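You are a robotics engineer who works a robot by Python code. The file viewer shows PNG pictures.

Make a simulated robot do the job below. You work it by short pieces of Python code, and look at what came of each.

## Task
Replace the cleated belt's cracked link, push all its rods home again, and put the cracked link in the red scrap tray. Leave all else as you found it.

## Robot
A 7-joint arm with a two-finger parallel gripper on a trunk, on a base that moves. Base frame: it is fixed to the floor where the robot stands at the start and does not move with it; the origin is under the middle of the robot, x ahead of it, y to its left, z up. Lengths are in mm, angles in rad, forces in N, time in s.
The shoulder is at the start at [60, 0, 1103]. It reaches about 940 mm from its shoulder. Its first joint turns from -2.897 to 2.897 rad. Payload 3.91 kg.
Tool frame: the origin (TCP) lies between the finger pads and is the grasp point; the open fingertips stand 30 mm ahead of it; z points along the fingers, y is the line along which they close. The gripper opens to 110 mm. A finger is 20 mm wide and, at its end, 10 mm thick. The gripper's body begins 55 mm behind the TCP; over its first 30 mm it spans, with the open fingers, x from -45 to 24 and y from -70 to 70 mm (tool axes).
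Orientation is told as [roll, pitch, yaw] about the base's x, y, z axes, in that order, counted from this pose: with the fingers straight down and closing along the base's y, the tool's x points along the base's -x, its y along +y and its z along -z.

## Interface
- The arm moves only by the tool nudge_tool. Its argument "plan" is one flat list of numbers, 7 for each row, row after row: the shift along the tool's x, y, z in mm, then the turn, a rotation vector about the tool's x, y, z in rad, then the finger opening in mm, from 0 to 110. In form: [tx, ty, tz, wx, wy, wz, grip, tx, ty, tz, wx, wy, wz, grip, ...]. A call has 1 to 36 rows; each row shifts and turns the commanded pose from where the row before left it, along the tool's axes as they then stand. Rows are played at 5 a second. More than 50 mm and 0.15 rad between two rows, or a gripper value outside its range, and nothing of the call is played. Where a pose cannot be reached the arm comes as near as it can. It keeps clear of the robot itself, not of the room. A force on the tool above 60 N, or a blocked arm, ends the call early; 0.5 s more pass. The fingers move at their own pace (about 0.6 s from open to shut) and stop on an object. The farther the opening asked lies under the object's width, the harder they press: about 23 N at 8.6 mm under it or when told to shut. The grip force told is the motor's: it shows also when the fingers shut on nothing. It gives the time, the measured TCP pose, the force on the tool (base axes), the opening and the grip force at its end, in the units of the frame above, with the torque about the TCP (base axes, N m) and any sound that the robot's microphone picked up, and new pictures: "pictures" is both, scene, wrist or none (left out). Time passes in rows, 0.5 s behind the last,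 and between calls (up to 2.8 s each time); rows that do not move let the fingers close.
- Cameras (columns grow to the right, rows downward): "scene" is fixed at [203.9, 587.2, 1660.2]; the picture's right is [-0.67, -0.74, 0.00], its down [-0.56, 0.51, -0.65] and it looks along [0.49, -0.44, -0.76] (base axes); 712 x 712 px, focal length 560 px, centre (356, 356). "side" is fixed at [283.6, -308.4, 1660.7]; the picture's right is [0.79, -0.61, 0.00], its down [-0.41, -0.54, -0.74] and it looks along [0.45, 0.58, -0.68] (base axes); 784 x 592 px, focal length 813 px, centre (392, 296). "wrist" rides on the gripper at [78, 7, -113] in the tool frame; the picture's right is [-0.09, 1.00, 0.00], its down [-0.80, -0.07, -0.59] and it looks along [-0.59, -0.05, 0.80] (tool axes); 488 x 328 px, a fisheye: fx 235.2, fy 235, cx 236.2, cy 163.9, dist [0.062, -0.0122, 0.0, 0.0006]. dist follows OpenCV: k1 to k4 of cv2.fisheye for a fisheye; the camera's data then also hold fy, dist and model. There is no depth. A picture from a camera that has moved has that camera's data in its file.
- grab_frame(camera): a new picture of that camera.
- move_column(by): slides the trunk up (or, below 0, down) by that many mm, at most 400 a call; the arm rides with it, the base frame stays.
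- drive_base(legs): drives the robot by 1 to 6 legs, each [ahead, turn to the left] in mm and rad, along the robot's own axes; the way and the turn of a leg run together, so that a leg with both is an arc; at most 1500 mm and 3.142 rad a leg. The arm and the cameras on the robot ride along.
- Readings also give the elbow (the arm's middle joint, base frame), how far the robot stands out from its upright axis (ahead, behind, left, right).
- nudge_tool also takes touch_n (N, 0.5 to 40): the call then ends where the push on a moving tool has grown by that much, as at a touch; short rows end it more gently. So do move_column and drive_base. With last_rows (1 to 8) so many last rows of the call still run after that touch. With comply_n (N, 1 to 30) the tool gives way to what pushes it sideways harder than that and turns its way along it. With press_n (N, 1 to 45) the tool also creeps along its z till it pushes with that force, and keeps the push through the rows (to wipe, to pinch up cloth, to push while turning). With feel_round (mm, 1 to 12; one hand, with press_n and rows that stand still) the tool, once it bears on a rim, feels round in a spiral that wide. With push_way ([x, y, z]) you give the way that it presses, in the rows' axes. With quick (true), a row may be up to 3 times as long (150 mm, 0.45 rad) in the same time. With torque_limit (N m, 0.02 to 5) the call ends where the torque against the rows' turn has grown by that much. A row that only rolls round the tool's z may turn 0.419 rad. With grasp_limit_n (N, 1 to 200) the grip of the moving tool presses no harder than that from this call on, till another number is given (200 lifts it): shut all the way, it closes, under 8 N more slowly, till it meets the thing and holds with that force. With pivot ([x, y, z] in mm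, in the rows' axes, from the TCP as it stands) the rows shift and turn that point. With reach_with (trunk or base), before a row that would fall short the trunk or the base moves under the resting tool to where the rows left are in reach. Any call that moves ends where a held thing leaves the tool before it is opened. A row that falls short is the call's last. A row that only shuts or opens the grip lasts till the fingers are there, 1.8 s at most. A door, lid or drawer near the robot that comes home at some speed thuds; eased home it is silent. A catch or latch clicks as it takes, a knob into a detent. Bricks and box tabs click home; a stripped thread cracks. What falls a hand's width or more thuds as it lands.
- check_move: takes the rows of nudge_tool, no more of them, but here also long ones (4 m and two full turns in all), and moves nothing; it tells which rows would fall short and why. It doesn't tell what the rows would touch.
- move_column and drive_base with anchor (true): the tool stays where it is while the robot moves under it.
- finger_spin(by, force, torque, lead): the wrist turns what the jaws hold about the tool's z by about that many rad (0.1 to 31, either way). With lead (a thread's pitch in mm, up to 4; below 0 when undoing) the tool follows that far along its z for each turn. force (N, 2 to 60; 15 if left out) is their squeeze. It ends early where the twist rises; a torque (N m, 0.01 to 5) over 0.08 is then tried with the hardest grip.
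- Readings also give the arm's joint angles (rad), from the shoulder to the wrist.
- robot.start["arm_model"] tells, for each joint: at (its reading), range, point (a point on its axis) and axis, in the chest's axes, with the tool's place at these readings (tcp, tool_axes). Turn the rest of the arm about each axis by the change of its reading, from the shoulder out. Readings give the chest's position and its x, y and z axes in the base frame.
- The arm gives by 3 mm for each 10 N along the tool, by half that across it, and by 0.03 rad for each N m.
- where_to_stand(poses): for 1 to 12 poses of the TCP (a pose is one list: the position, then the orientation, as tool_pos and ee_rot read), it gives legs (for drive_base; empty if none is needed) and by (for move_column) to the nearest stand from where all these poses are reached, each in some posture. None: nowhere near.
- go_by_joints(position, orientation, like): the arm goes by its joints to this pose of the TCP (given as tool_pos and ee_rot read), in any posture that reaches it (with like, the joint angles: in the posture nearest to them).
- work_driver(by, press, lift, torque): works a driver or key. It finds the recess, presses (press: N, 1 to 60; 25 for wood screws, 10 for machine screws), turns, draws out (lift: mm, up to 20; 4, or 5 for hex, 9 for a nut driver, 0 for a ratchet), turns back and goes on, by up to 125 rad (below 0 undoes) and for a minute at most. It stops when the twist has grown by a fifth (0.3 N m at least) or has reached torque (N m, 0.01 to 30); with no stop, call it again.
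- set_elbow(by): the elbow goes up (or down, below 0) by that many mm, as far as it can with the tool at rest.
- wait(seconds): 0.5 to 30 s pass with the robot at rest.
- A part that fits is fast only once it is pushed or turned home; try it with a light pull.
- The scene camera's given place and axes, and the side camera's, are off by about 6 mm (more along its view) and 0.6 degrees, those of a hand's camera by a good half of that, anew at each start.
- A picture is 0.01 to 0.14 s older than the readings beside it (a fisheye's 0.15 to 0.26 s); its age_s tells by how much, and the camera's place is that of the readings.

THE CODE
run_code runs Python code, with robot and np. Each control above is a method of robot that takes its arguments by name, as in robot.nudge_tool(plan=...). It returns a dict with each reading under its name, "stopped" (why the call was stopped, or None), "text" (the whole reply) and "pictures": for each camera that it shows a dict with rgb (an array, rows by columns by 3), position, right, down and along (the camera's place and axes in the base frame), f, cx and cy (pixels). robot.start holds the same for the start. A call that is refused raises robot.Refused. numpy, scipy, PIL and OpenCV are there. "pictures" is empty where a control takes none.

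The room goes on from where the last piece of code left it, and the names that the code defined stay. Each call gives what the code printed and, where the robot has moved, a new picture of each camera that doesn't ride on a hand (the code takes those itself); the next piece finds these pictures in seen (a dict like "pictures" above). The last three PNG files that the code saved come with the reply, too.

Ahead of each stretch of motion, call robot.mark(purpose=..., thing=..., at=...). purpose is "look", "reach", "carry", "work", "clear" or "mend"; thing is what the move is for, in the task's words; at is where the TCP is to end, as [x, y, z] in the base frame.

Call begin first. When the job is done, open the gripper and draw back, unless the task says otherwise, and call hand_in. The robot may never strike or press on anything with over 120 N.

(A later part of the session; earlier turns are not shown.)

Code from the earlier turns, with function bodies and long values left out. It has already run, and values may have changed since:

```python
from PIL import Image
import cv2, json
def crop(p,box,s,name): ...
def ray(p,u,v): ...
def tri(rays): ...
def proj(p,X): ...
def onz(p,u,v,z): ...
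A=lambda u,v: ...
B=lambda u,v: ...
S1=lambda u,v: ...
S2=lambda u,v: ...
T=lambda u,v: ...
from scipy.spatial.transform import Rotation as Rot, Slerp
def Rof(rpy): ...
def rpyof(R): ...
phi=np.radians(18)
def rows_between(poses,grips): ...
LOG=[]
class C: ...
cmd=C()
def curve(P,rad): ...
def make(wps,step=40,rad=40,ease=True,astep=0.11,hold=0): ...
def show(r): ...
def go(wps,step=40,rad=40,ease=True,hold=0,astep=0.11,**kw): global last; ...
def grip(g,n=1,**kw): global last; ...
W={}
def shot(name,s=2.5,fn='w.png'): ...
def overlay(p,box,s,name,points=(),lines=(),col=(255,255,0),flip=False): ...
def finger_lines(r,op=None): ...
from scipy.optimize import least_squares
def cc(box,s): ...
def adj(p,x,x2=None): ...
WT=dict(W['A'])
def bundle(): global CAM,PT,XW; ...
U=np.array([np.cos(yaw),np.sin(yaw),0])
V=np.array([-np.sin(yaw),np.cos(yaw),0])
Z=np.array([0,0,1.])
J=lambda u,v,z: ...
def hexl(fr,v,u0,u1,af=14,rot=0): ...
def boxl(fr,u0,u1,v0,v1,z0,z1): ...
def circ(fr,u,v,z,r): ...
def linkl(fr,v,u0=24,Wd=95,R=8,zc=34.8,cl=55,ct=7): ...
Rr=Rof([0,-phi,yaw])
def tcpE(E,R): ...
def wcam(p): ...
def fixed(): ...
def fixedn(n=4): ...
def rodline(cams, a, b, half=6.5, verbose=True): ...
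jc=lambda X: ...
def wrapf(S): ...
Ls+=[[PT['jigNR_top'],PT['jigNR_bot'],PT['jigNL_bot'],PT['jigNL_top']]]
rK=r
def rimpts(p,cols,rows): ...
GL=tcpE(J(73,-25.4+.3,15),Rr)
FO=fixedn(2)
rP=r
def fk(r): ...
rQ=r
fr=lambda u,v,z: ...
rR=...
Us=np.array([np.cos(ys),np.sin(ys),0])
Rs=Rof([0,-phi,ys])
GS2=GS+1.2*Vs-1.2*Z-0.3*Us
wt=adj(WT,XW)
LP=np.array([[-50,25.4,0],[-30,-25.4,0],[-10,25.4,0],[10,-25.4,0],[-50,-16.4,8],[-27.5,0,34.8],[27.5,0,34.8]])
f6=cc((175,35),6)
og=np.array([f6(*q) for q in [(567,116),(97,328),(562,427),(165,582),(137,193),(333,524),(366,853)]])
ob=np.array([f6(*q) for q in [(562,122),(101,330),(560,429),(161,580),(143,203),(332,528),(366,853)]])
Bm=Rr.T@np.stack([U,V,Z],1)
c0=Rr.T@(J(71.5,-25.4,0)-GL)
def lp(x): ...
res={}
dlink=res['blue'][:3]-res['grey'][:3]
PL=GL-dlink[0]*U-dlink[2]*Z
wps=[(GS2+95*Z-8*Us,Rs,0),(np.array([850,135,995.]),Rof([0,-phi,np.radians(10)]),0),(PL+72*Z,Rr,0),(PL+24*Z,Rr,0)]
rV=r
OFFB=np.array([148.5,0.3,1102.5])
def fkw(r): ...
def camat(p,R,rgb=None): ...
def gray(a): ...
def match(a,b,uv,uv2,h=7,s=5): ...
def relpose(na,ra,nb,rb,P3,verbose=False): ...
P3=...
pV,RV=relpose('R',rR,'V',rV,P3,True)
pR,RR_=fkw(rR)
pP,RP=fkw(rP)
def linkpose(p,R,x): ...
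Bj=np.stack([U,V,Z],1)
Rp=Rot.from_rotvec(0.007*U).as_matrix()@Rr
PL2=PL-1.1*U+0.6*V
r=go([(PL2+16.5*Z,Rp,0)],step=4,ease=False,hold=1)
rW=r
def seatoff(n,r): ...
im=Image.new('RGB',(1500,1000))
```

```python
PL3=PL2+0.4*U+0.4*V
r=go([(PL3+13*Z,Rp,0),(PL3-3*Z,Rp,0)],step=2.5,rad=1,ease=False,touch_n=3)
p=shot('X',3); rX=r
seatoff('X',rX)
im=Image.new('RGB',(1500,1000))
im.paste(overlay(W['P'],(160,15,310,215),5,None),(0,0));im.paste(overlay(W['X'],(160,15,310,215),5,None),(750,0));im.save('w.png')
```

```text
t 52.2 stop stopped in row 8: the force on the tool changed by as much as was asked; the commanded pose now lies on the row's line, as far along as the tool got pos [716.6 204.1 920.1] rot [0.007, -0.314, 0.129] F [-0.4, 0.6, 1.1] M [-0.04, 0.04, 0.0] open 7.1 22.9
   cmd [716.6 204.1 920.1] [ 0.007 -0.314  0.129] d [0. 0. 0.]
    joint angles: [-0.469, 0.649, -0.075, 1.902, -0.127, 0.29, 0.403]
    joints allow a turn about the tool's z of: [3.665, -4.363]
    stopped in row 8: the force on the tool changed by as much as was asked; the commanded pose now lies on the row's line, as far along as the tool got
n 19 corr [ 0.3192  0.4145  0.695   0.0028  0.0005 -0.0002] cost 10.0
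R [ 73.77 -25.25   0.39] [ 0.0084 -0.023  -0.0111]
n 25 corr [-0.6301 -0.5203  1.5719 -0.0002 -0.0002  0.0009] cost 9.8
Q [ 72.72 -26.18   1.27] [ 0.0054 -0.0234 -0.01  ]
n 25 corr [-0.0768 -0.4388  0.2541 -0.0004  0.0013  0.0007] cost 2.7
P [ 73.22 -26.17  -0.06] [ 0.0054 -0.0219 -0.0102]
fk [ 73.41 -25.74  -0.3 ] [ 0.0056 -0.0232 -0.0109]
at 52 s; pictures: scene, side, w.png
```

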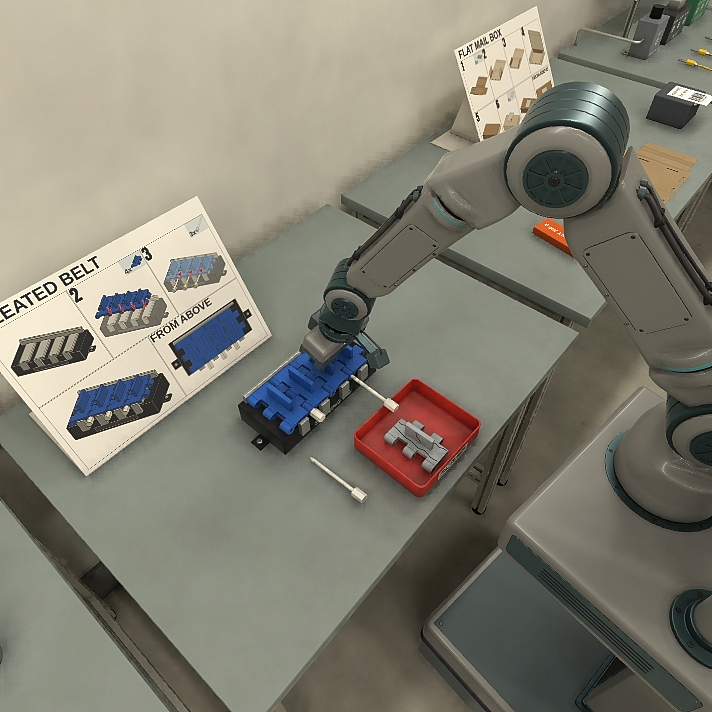

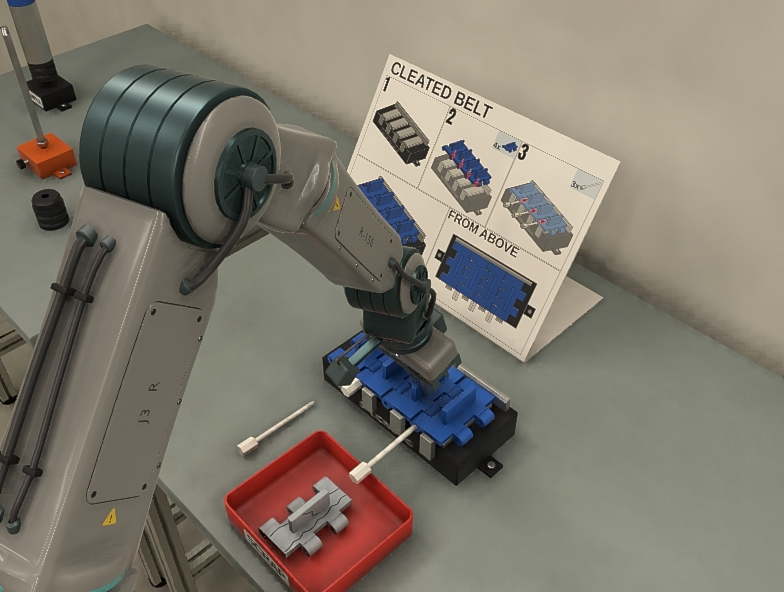

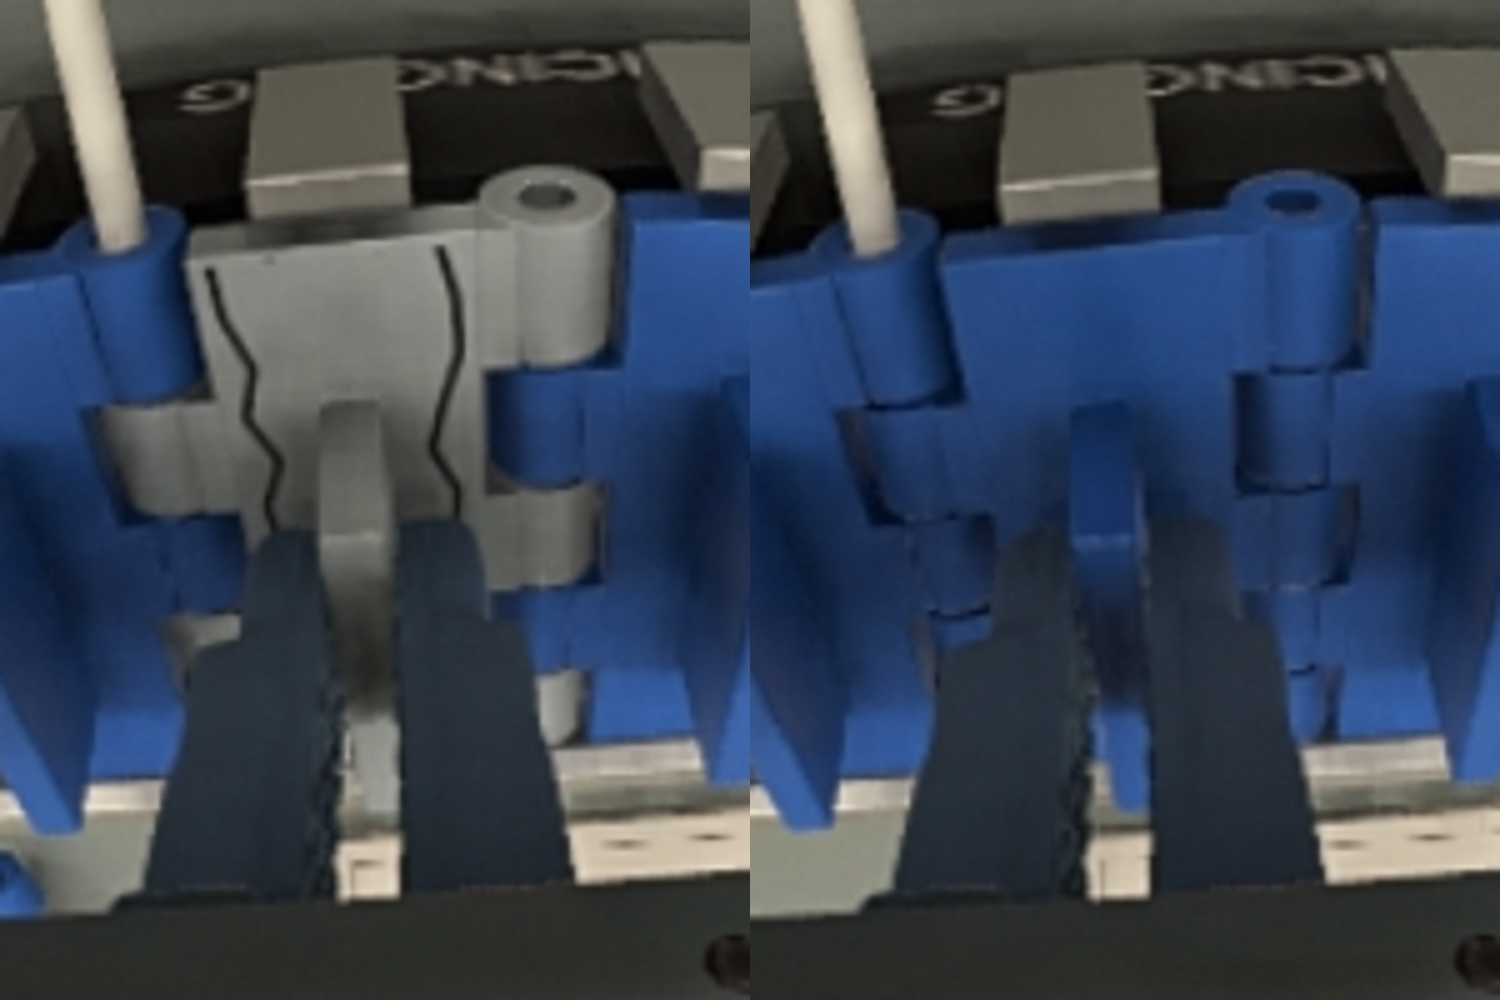

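```python
FX=fixedn(3)
at=rodline(FX,J(-52,-50.8,-3),J(14,-50.8,0),half=5);e3,k3=jc(at(-80)),jc(at(22));print('rod3',e3,k3)
cmd.p=fkw(rX)[0]*0.5+cmd.p*0.5
robot.mark(purpose="clear",thing="the new link",at=[float(x) for x in cmd.p+45*Z])
r=grip(30,2)
tilt=np.arctan2(k3[2]-e3[2],102);print(np.degrees(tilt))
def about(p,R,c,ang,axis):
    Q=Rot.from_rotvec(ang*axis).as_matrix();return c+Q@(p-c),Q@R
G3=tcpE(J(2.6,-50.8+.8,-5.5),Rr)
G3t,R3t=about(G3-80*U,Rr,J(24,-50.8,0),-tilt,V);print(G3t,rpyof(R3t))
robot.mark(purpose="reach",thing="the right rod's head",at=[float(x) for x in G3t])
r=go([(cmd.p+48*Z-8*U,Rr,30),(G3t+68*Z+10*U,R3t,30),(G3t+20*Z-3*U,R3t,30)],step=34,rad=35,hold=1)
p=shot('Y',3); rY=r
Jt=lambda u,v,z:about(J(u,v,z),Rr,J(24,-50.8,0),-tilt,V)[0]
overlay(camat(*fkw(r),p['rgb']),(140,70,340,200),7,'w.png',lines=hexl(Jt,-50.8,-80,-58)+Ls+[[Jt(-58,-50.8,0),Jt(22,-50.8,0)]])
print(jc(fkw(r)[0]),jc(cmd.p))
```

```text
fit [ 0.24 -0.01] 0.08 40
  fit [ 0.15 -0.45] 0.08 40
rod3 [-80.   -50.34  -3.87] [ 22.   -50.86   1.21]
t 53.0 stop None pos [716.7 204.2 919.9] rot [0.007, -0.314, 0.129] F [0.1, -0.9, 0.5] M [-0.04, 0.0, -0.03] open 30.3 0.1
   cmd [716.8 203.9 919.3] [ 0.007 -0.314  0.129] d [-0.1  0.3  0.6]
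    mean force: [0.01, -0.13, 0.16]
    joint angles: [-0.469, 0.649, -0.075, 1.901, -0.127, 0.291, 0.403]
    joints allow a turn about the tool's z of: [3.665, -4.363]
2.8511986662153235
[571.69788639 160.28060316 891.24647654] [-0.         -0.36392207  0.1282817 ]
t 55.0 stop None pos [567.9 160.5 910.5] rot [0.003, -0.362, 0.125] F [0.1, 0.3, 0.5] M [0.0, -0.02, 0.01] open 30.3 0.0
   cmd [568.7 159.9 911.2] [-0.    -0.364  0.128] d [-0.8  0.6 -0.7]
    joint angles: [-0.782, 0.464, -0.332, 2.436, -0.19, -0.079, 0.576]
    joints allow a turn about the tool's z of: [4.014, -5.061]
[-91.11 -49.43  36.57] [-90.68 -50.    37.5 ]
at 55 s; pictures: scene, side, w.png
```

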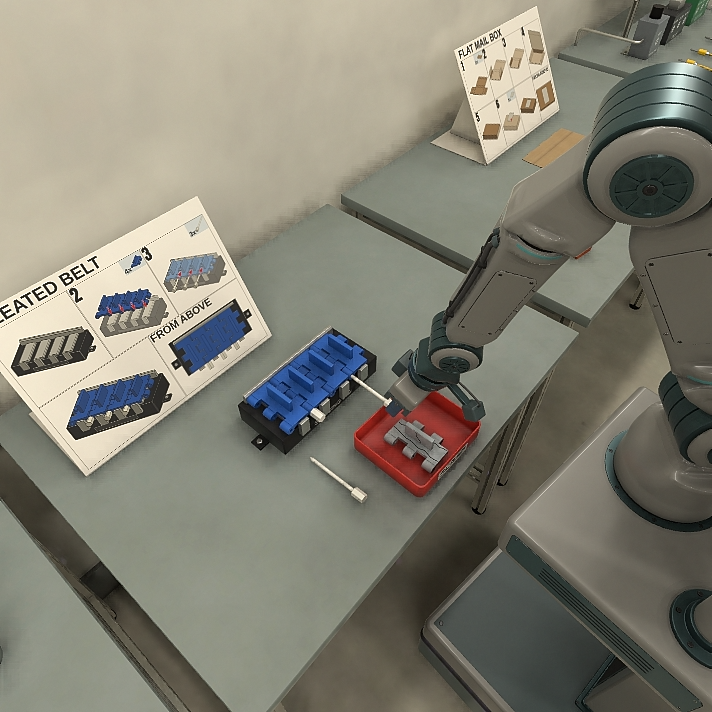

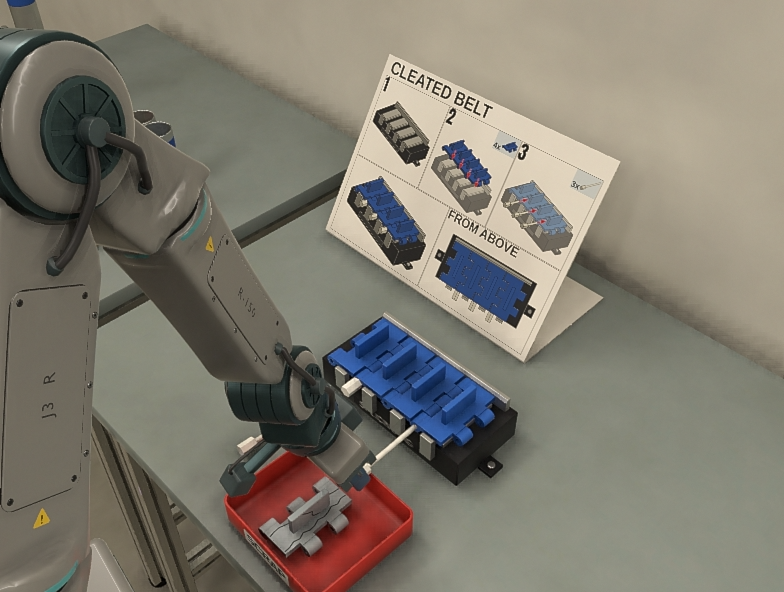

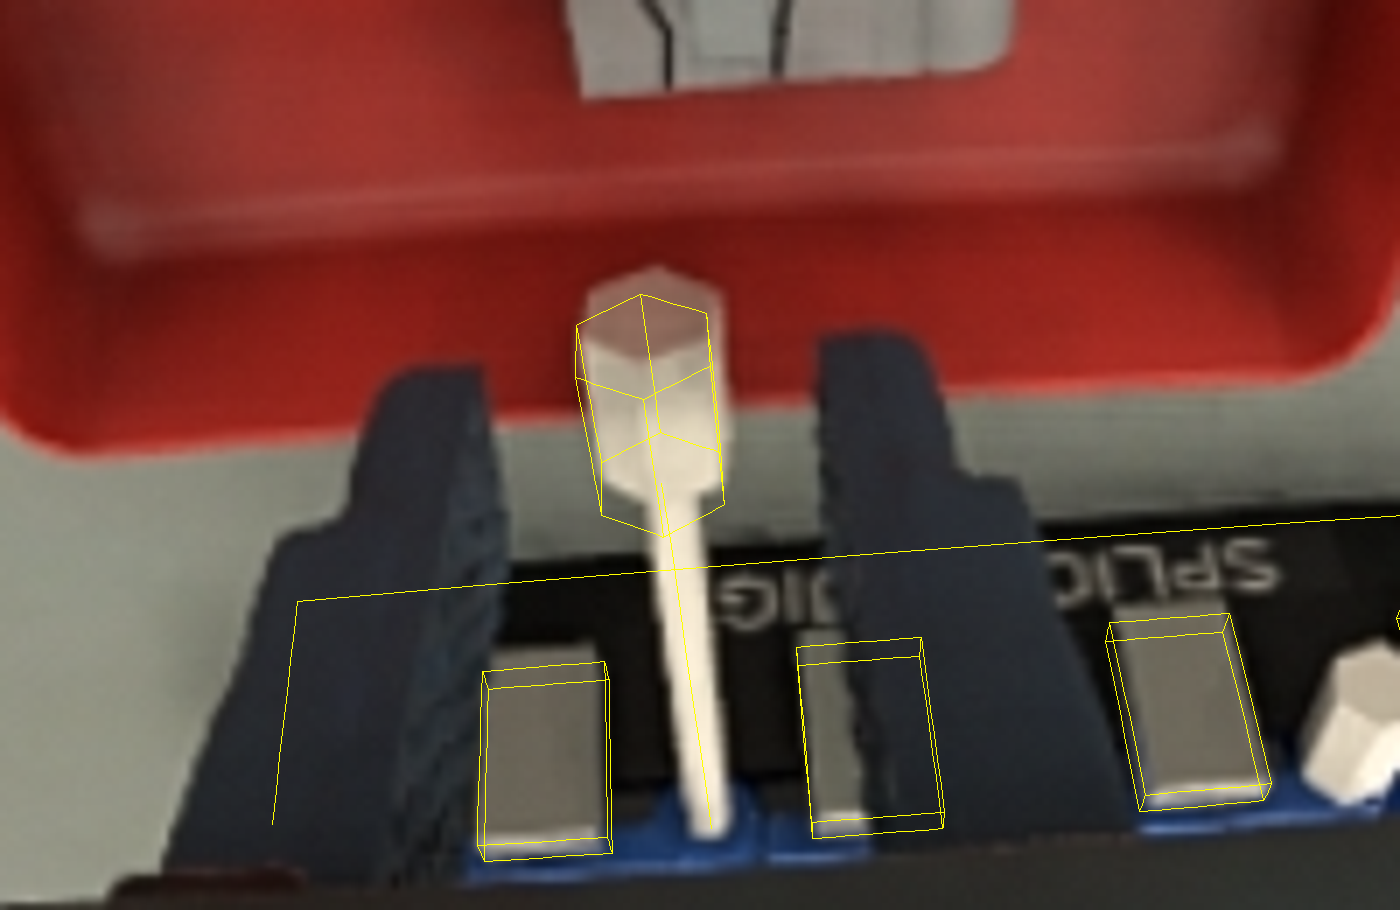

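```python
G3u=G3t-1.5*U-1.0*Z+0.7*V
r=go([(G3u,R3t,30)],step=9)
r=grip(0,4)
p=shot('Z',3); rZ=r
im=Image.new('RGB',(1400,900))
im.paste(overlay(W['M'],(200,110,270,200),10,None),(0,0));im.paste(overlay(W['Z'],(200,110,270,200),10,None),(700,0));im.save('w.png')
FZ=fixedn(3)
at=rodline(FZ,J(-35,-50.8,-3),J(14,-50.8,0),half=5);print('rod3',jc(at(-80)),jc(at(22)),jc(fkw(r)[0]),jc(cmd.p),rpyof(fkw(r)[1]))
```

```text
t 56.1 stop None pos [569.4 162.  889.6] rot [0.001, -0.363, 0.127] F [-0.7, 0.4, -0.1] M [0.01, 0.0, 0.02] open 30.3 0.2
   cmd [570.1 160.8 890.2] [-0.    -0.364  0.128] d [-0.7  1.2 -0.6]
    joint angles: [-0.77, 0.532, -0.318, 2.426, -0.18, -0.136, 0.579]
    joints allow a turn about the tool's z of: [4.189, -5.061]
t 57.3 stop None pos [569.3 162.2 889.7] rot [0.002, -0.363, 0.126] F [-0.1, 0.4, -0.3] M [-0.02, -0.02, 0.0] open 14.7 23.0
   cmd [570.1 160.8 890.2] [-0.    -0.364  0.128] d [-0.8  1.4 -0.5]
    mean force: [0.0, -0.01, 0.09]
    joint angles: [-0.771, 0.532, -0.318, 2.426, -0.18, -0.136, 0.579]
    joints allow a turn about the tool's z of: [4.189, -5.061]
  fit [0.27 0.03] 0.05 40
  fit [ 1.18 -1.25] 0.08 40
rod3 [-80.   -48.98  -3.39] [ 22.   -51.23   1.01] [-88.97 -47.9   15.87] [-89.18 -49.3   16.5 ] [ 0.00338524 -0.36383075  0.12503286]
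at 57 s; pictures: scene, side, w.png
```

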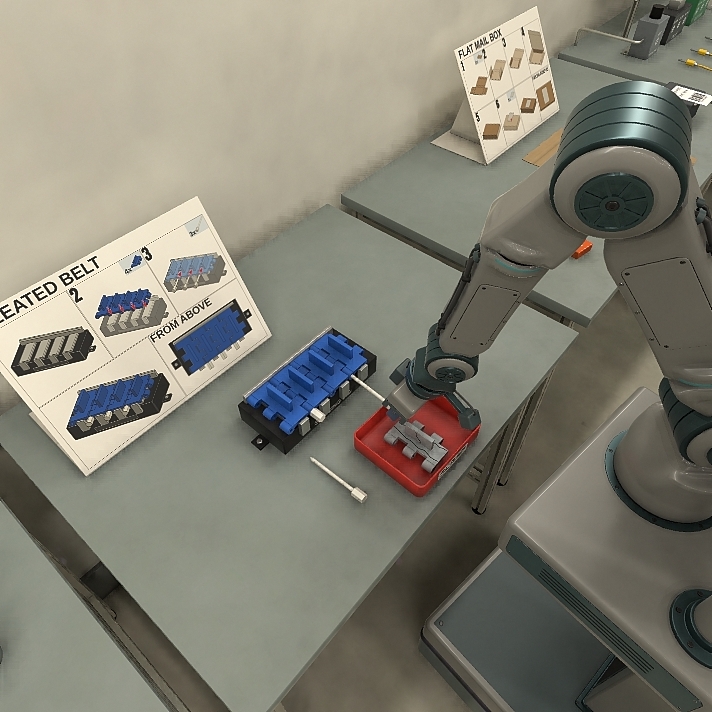

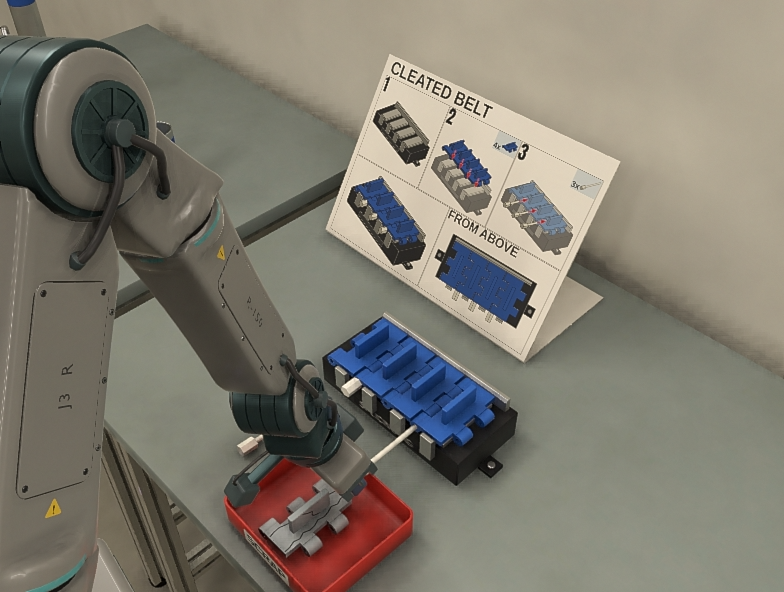

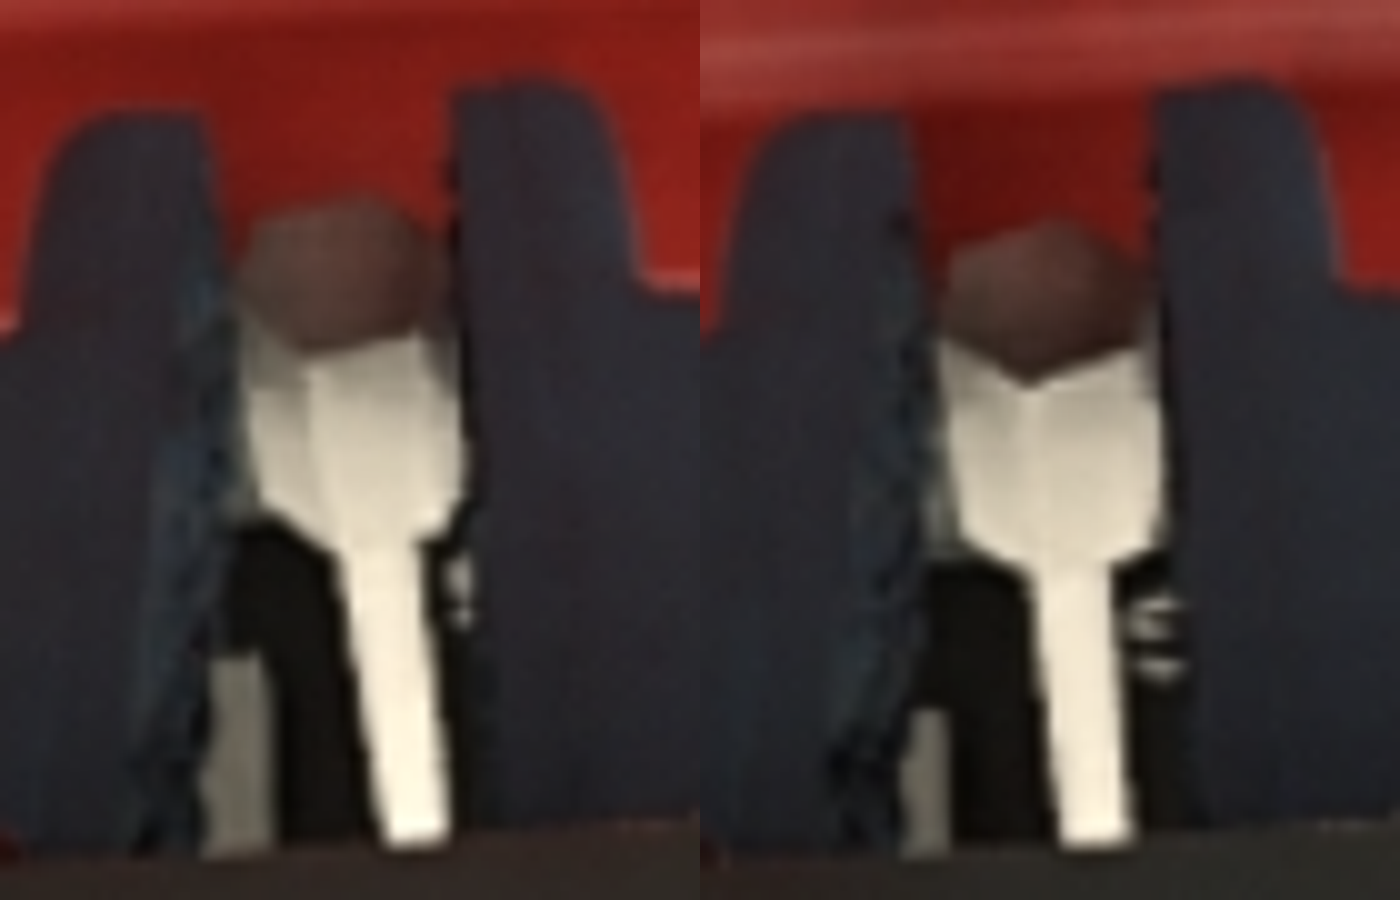

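```python
Lv=J(-88.4,-51.0,22.6)
robot.mark(purpose="work",thing="push the right rod home",at=[float(x) for x in Lv+81*U])
r=go([(Lv+0.5*U,Rr,0),(Lv+36*U,Rr,0)],step=3.5,rad=2,ease=False,touch_n=8)
p=shot('a1',3); ra1=r
overlay(camat(*fkw(r),p['rgb']),(140,70,340,200),7,'w.png')
F1=fixedn(2)
at=rodline(F1,J(-3,-50.8,1),J(15,-50.8,1),half=5);print('rod3',jc(at(-44)),jc(at(22)),jc(fkw(r)[0]),jc(cmd.p),rpyof(fkw(r)[1]))
```

```text
t 60.2 stop None pos [607.7 164.  895.3] rot [0.0, -0.314, 0.128] F [0.2, -0.1, -0.5] M [0.03, 0.0, 0.03] open 14.7 22.6
   cmd [606.8 163.8 896.3] [ 0.    -0.314  0.128] d [ 0.9  0.2 -1. ]
    joint angles: [-0.595, 0.538, -0.183, 2.295, -0.232, 0.017, 0.553]
    joints allow a turn about the tool's z of: [4.014, -6.109]
  fit [0.02 0.33] 0.08 40
  fit [0.17 0.07] 0.09 33
rod3 [-44.   -50.84   1.87] [ 22.   -51.38   1.29] [-52.6  -50.64  21.63] [-52.4 -51.   22.6] [ 0.0007752  -0.31441659  0.12994161]
at 60 s; pictures: scene, side, w.png
```

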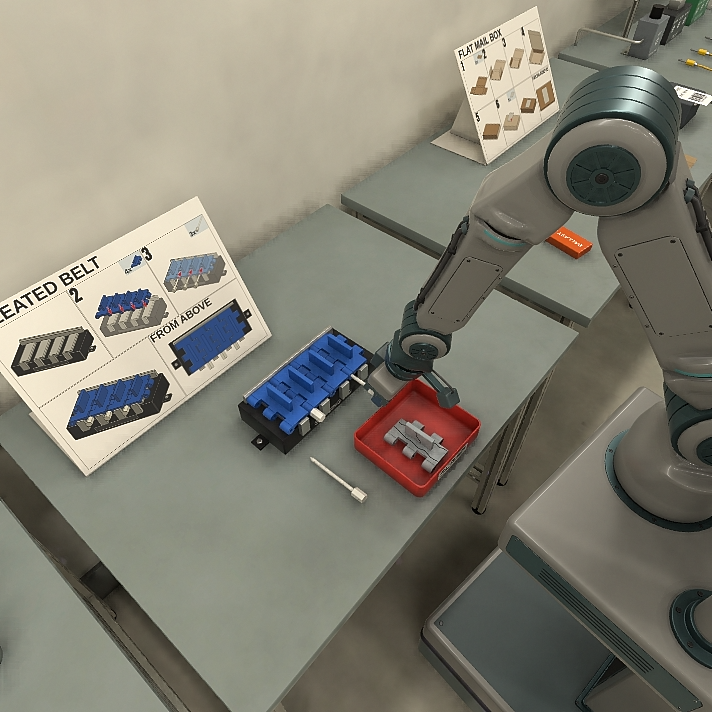

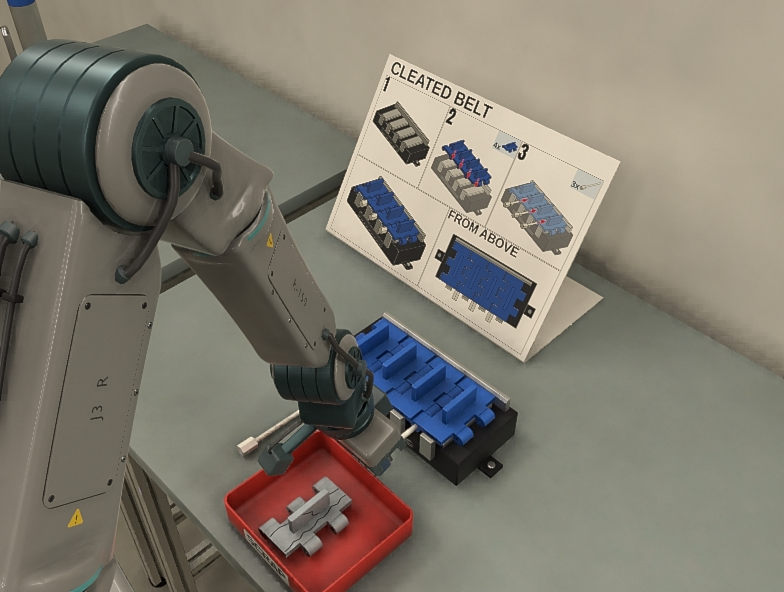

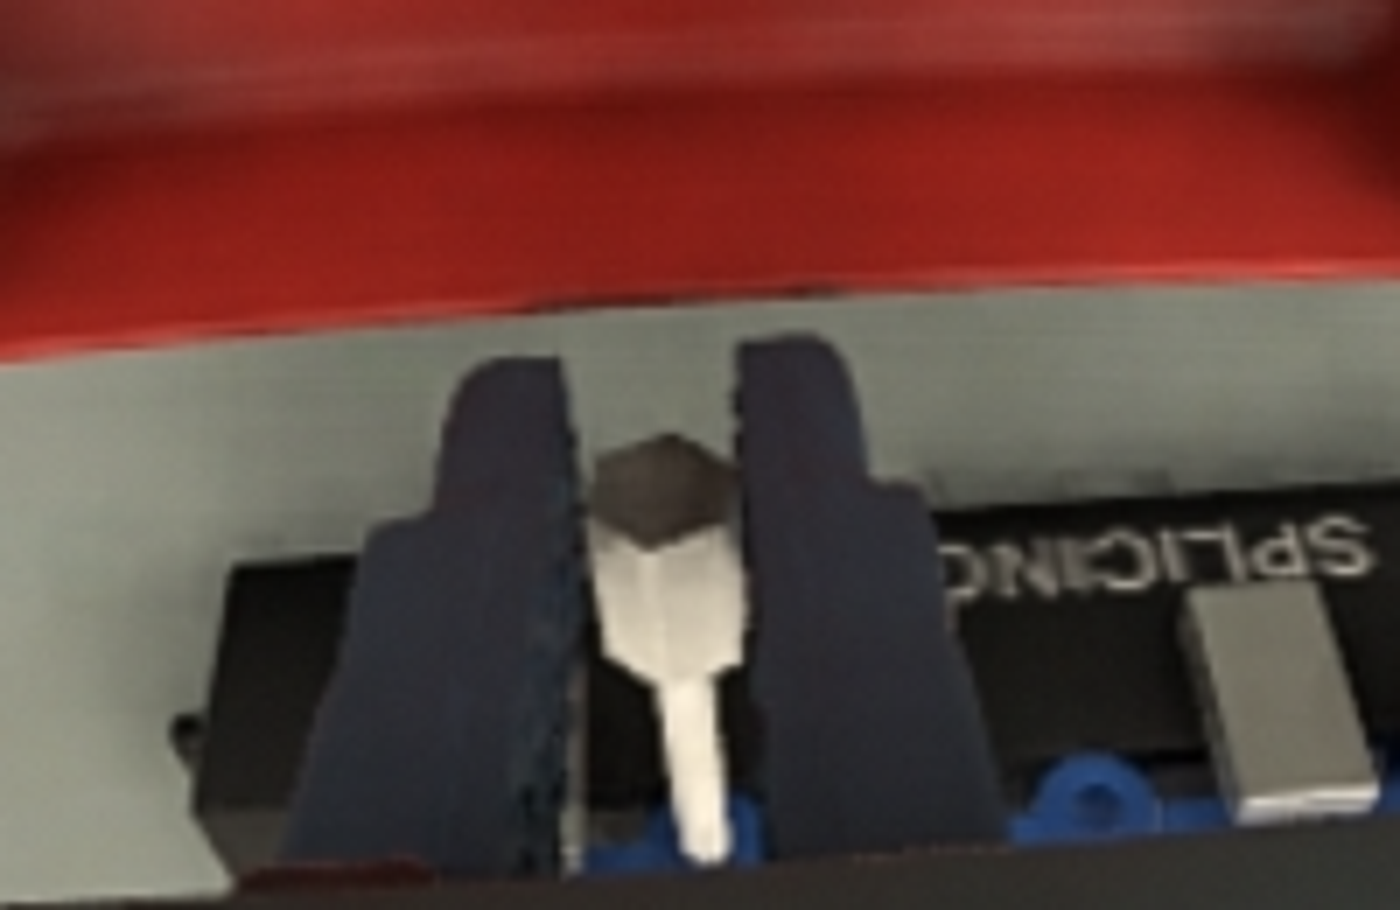

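```python
r=go([(J(-40,-50.9,22.0),Rr,0),(J(-14,-50.7,21.8),Rr,0),(J(-3.5,-50.7,21.8),Rr,0)],step=3.5,rad=2,ease=False,touch_n=9)
p=shot('a2',3); ra2=r
print(jc(fkw(r)[0]),jc(fkw(rK)[0]))
im=Image.new('RGB',(1400,1300))
im.paste(overlay(W['K'],(140,100,340,193),7,None),(0,0));im.paste(overlay(W['a2'],(140,100,340,193),7,None),(0,650));im.save('w.png')
```

```text
t 63.7 stop stopped in row 14: the force on the tool changed by as much as was asked; the commanded pose now lies on the row's line, as far along as the tool got pos [649.6 169.1 894.5] rot [-0.001, -0.313, 0.129] F [-1.5, 0.3, 0.6] M [0.03, 0.06, 0.04] open 14.7 22.9
   cmd [649.6 169.1 894.5] [-0.001 -0.313  0.129] d [0. 0. 0.]
    joint angles: [-0.496, 0.588, -0.112, 2.159, -0.239, 0.099, 0.518]
    joints allow a turn about the tool's z of: [4.014, -4.538]
    stopped in row 14: the force on the tool changed by as much as was asked; the commanded pose now lies on the row's line, as far along as the tool got
[ -8.79 -51.17  21.65] [ -6.91 -49.88  22.82]
at 64 s; pictures: scene, side, w.png
```

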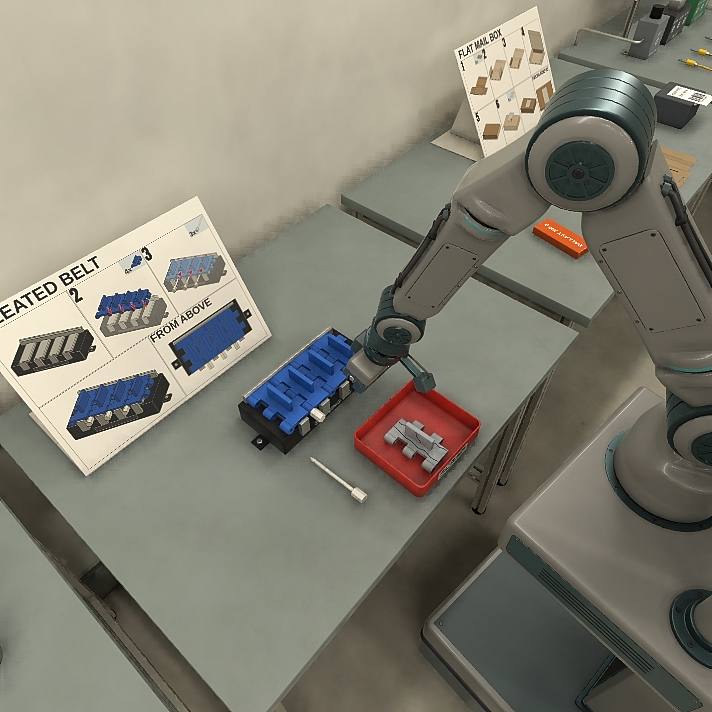

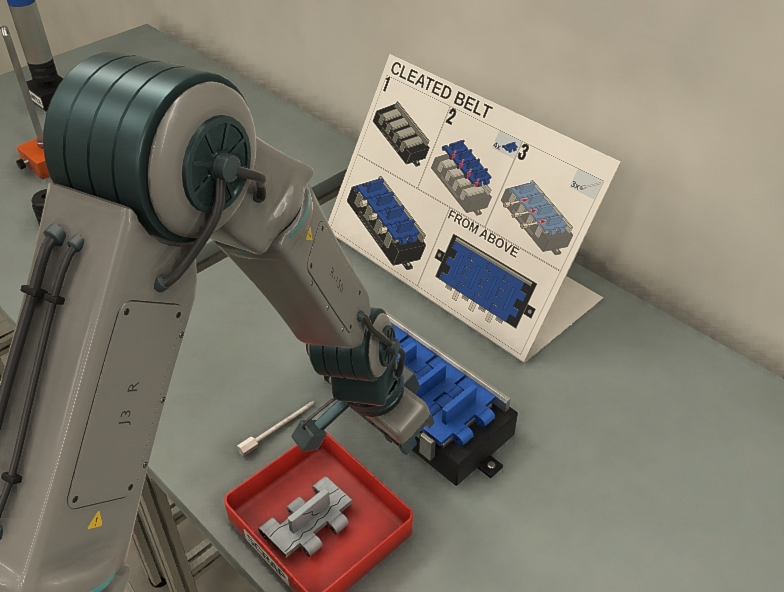

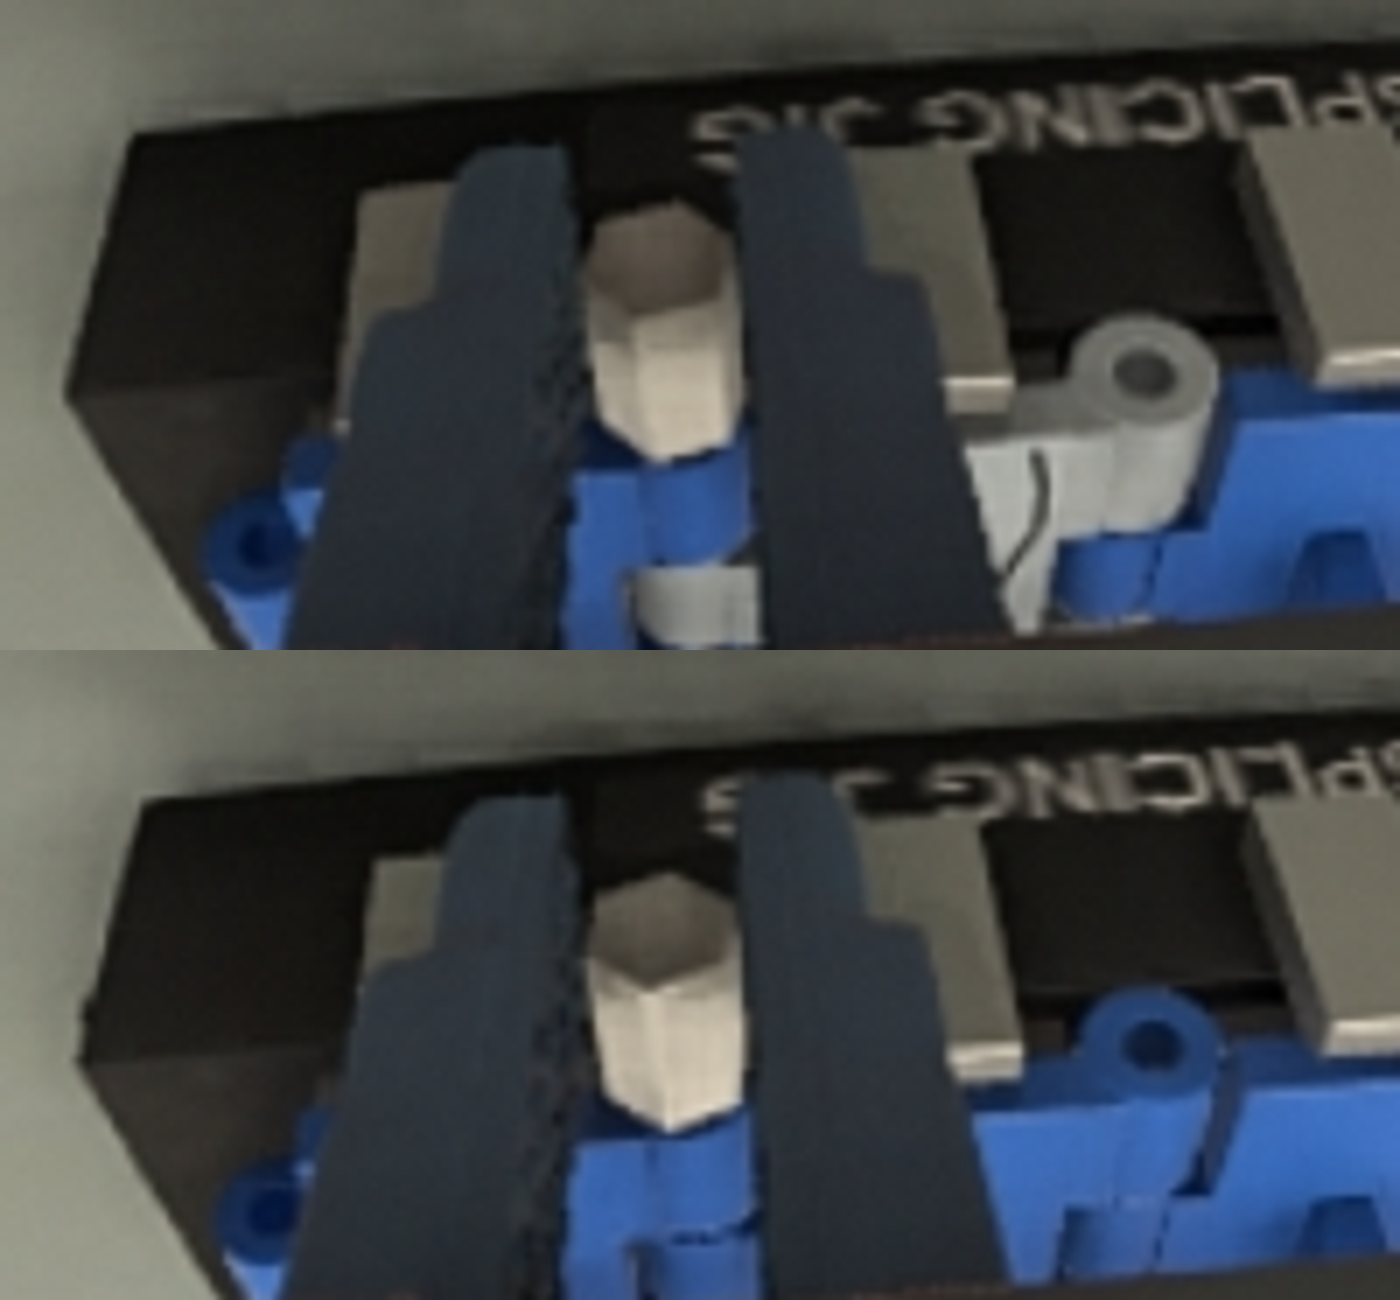

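```python
cmd.R=Rr; cmd.p=J(-8.8,-50.9,21.7)
r=go([(cmd.p+6*U,Rr,0)],step=1.2,ease=False,touch_n=20,hold=2)
p=shot('a3',3); ra3=r
print(jc(fkw(r)[0]))
im=Image.new('RGB',(1400,1300))
im.paste(overlay(W['a2'],(140,100,340,193),7,None),(0,0));im.paste(overlay(W['a3'],(140,100,340,193),7,None),(0,650));im.save('w.png')
```

```text
t 65.4 stop None pos [650.1 169.4 895. ] rot [-0.002, -0.3, 0.128] F [-13.3, -2.9, 1.8] M [-0.04, 0.29, -0.07] open 14.7 23.1
   cmd [656.  170.2 895.4] [ 0.    -0.314  0.128] d [-5.9 -0.8 -0.4]
    mean force: [-13.36, -2.82, 2.49]
    joint angles: [-0.483, 0.592, -0.098, 2.145, -0.237, 0.124, 0.513]
    joints allow a turn about the tool's z of: [3.84, -4.538]
[ -7.53 -50.98  21.2 ]
at 65 s; pictures: scene, side, w.png
```

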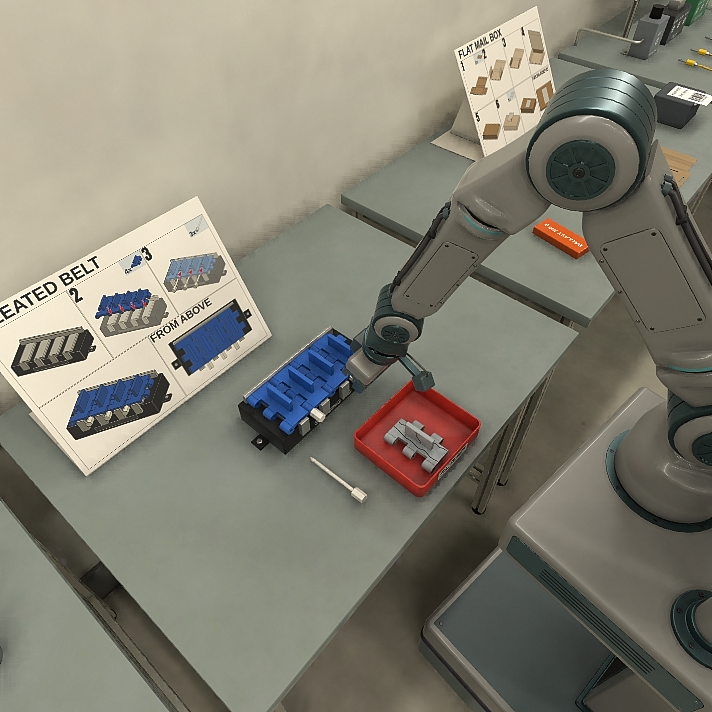

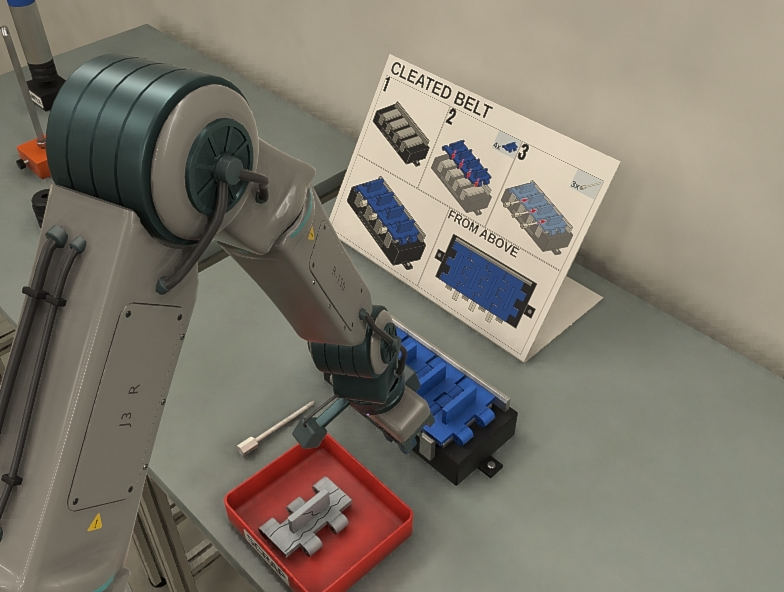

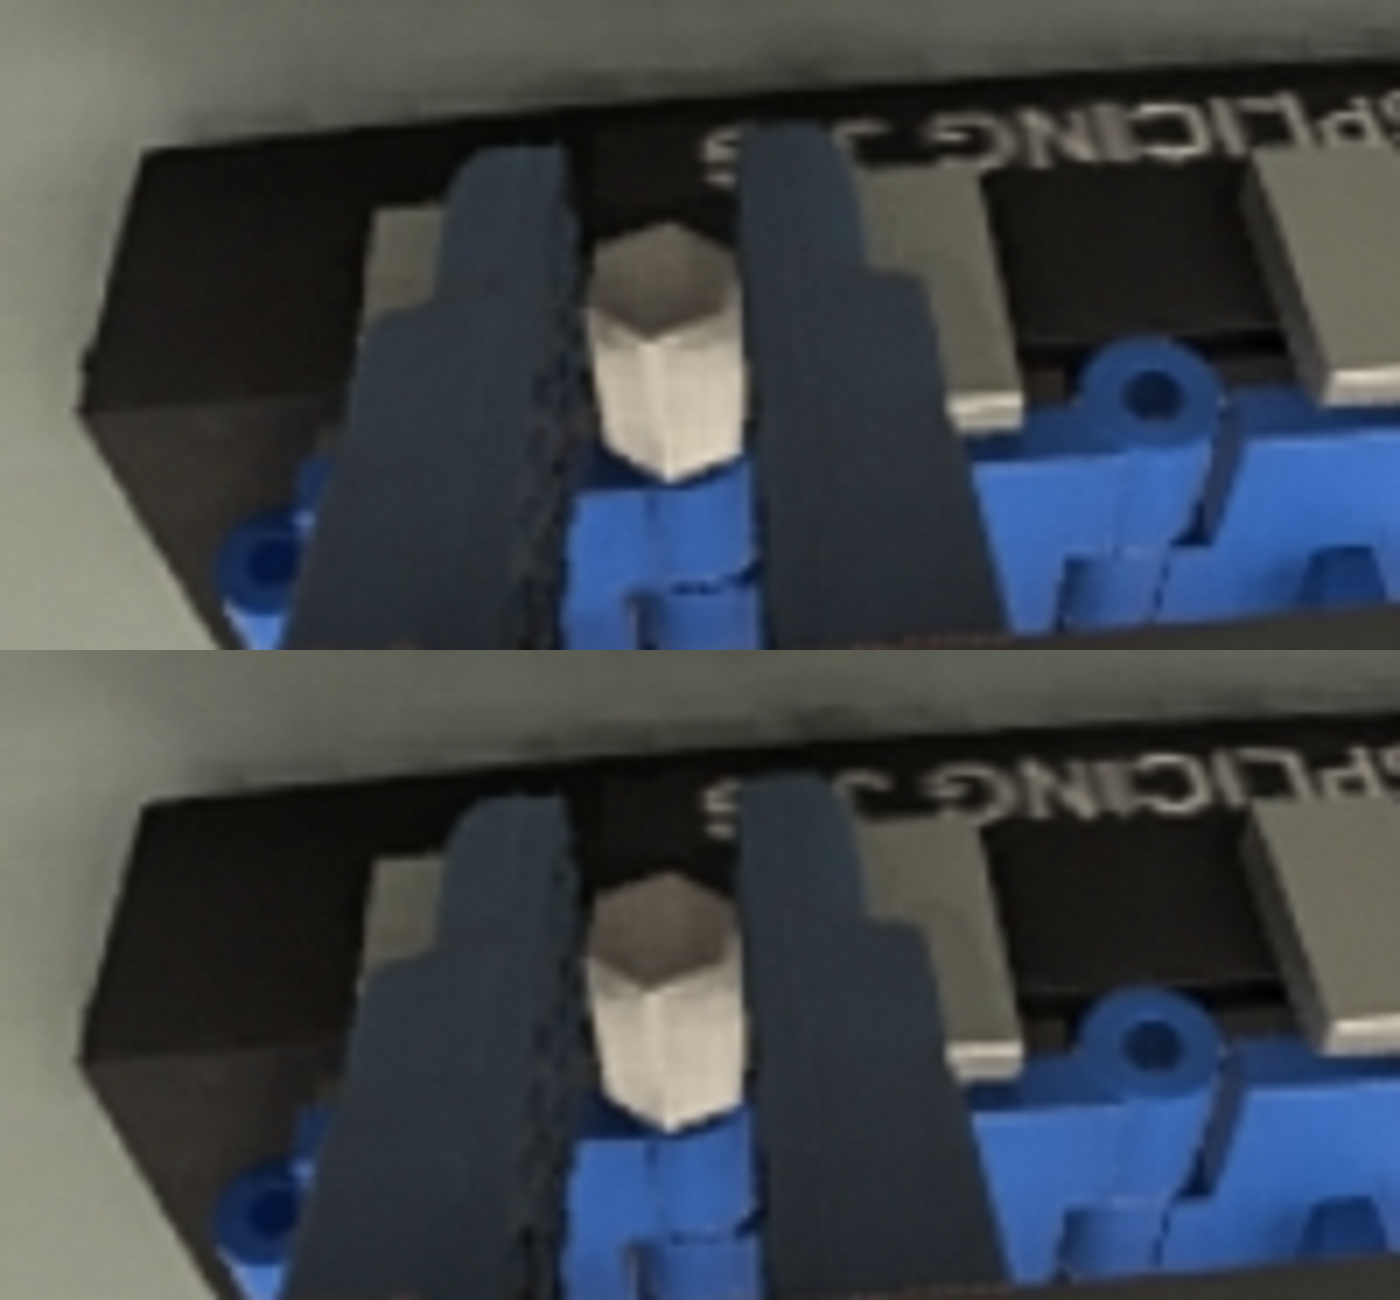

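```python
at2=rodline(FX,J(-105,100,-43),J(-28,100,-46),half=6);print('rod2',jc(at2(-135)),jc(at2(-15)))
at2=rodline(FO,J(-105,100,-43),J(-28,100,-46),half=6);print('rod2',jc(at2(-135)),jc(at2(-15)))
e,t_=at2(-135),at2(-15);d2=(t_-e)/np.linalg.norm(t_-e);v2=np.cross(Z,d2);v2/=np.linalg.norm(v2);z2=np.cross(d2,v2)
J2=lambda u,v,z:e+u*d2+v*v2+(z-1.1)*z2
L2=hexl(J2,0,0,22,rot=30)+[[J2(22,0,0),J2(120.5,0,0)]]
overlay(FX[0],(300,445,380,510),14,'a.png',lines=L2)
overlay(FX[1],(228,392,328,467),12,'b.png',lines=L2)
overlay(camat(*fkw(LOG[[q['t'] for q in LOG].index(37.4)]),W['S']['rgb']),(330,85,420,185),10,'c.png',lines=L2)
```

```text
fit [ 0.05 -0.05] 0.06 39
  fit [0.65 0.66] 0.07 39
rod2 [-135.     99.86  -42.49] [-15.    99.18 -48.58]
  fit [ 0.05 -0.05] 0.06 39
  fit [0.66 0.66] 0.08 40
rod2 [-135.     99.87  -42.49] [-15.    99.17 -48.59]
at 65 s; pictures: a.png, b.png, c.png
```

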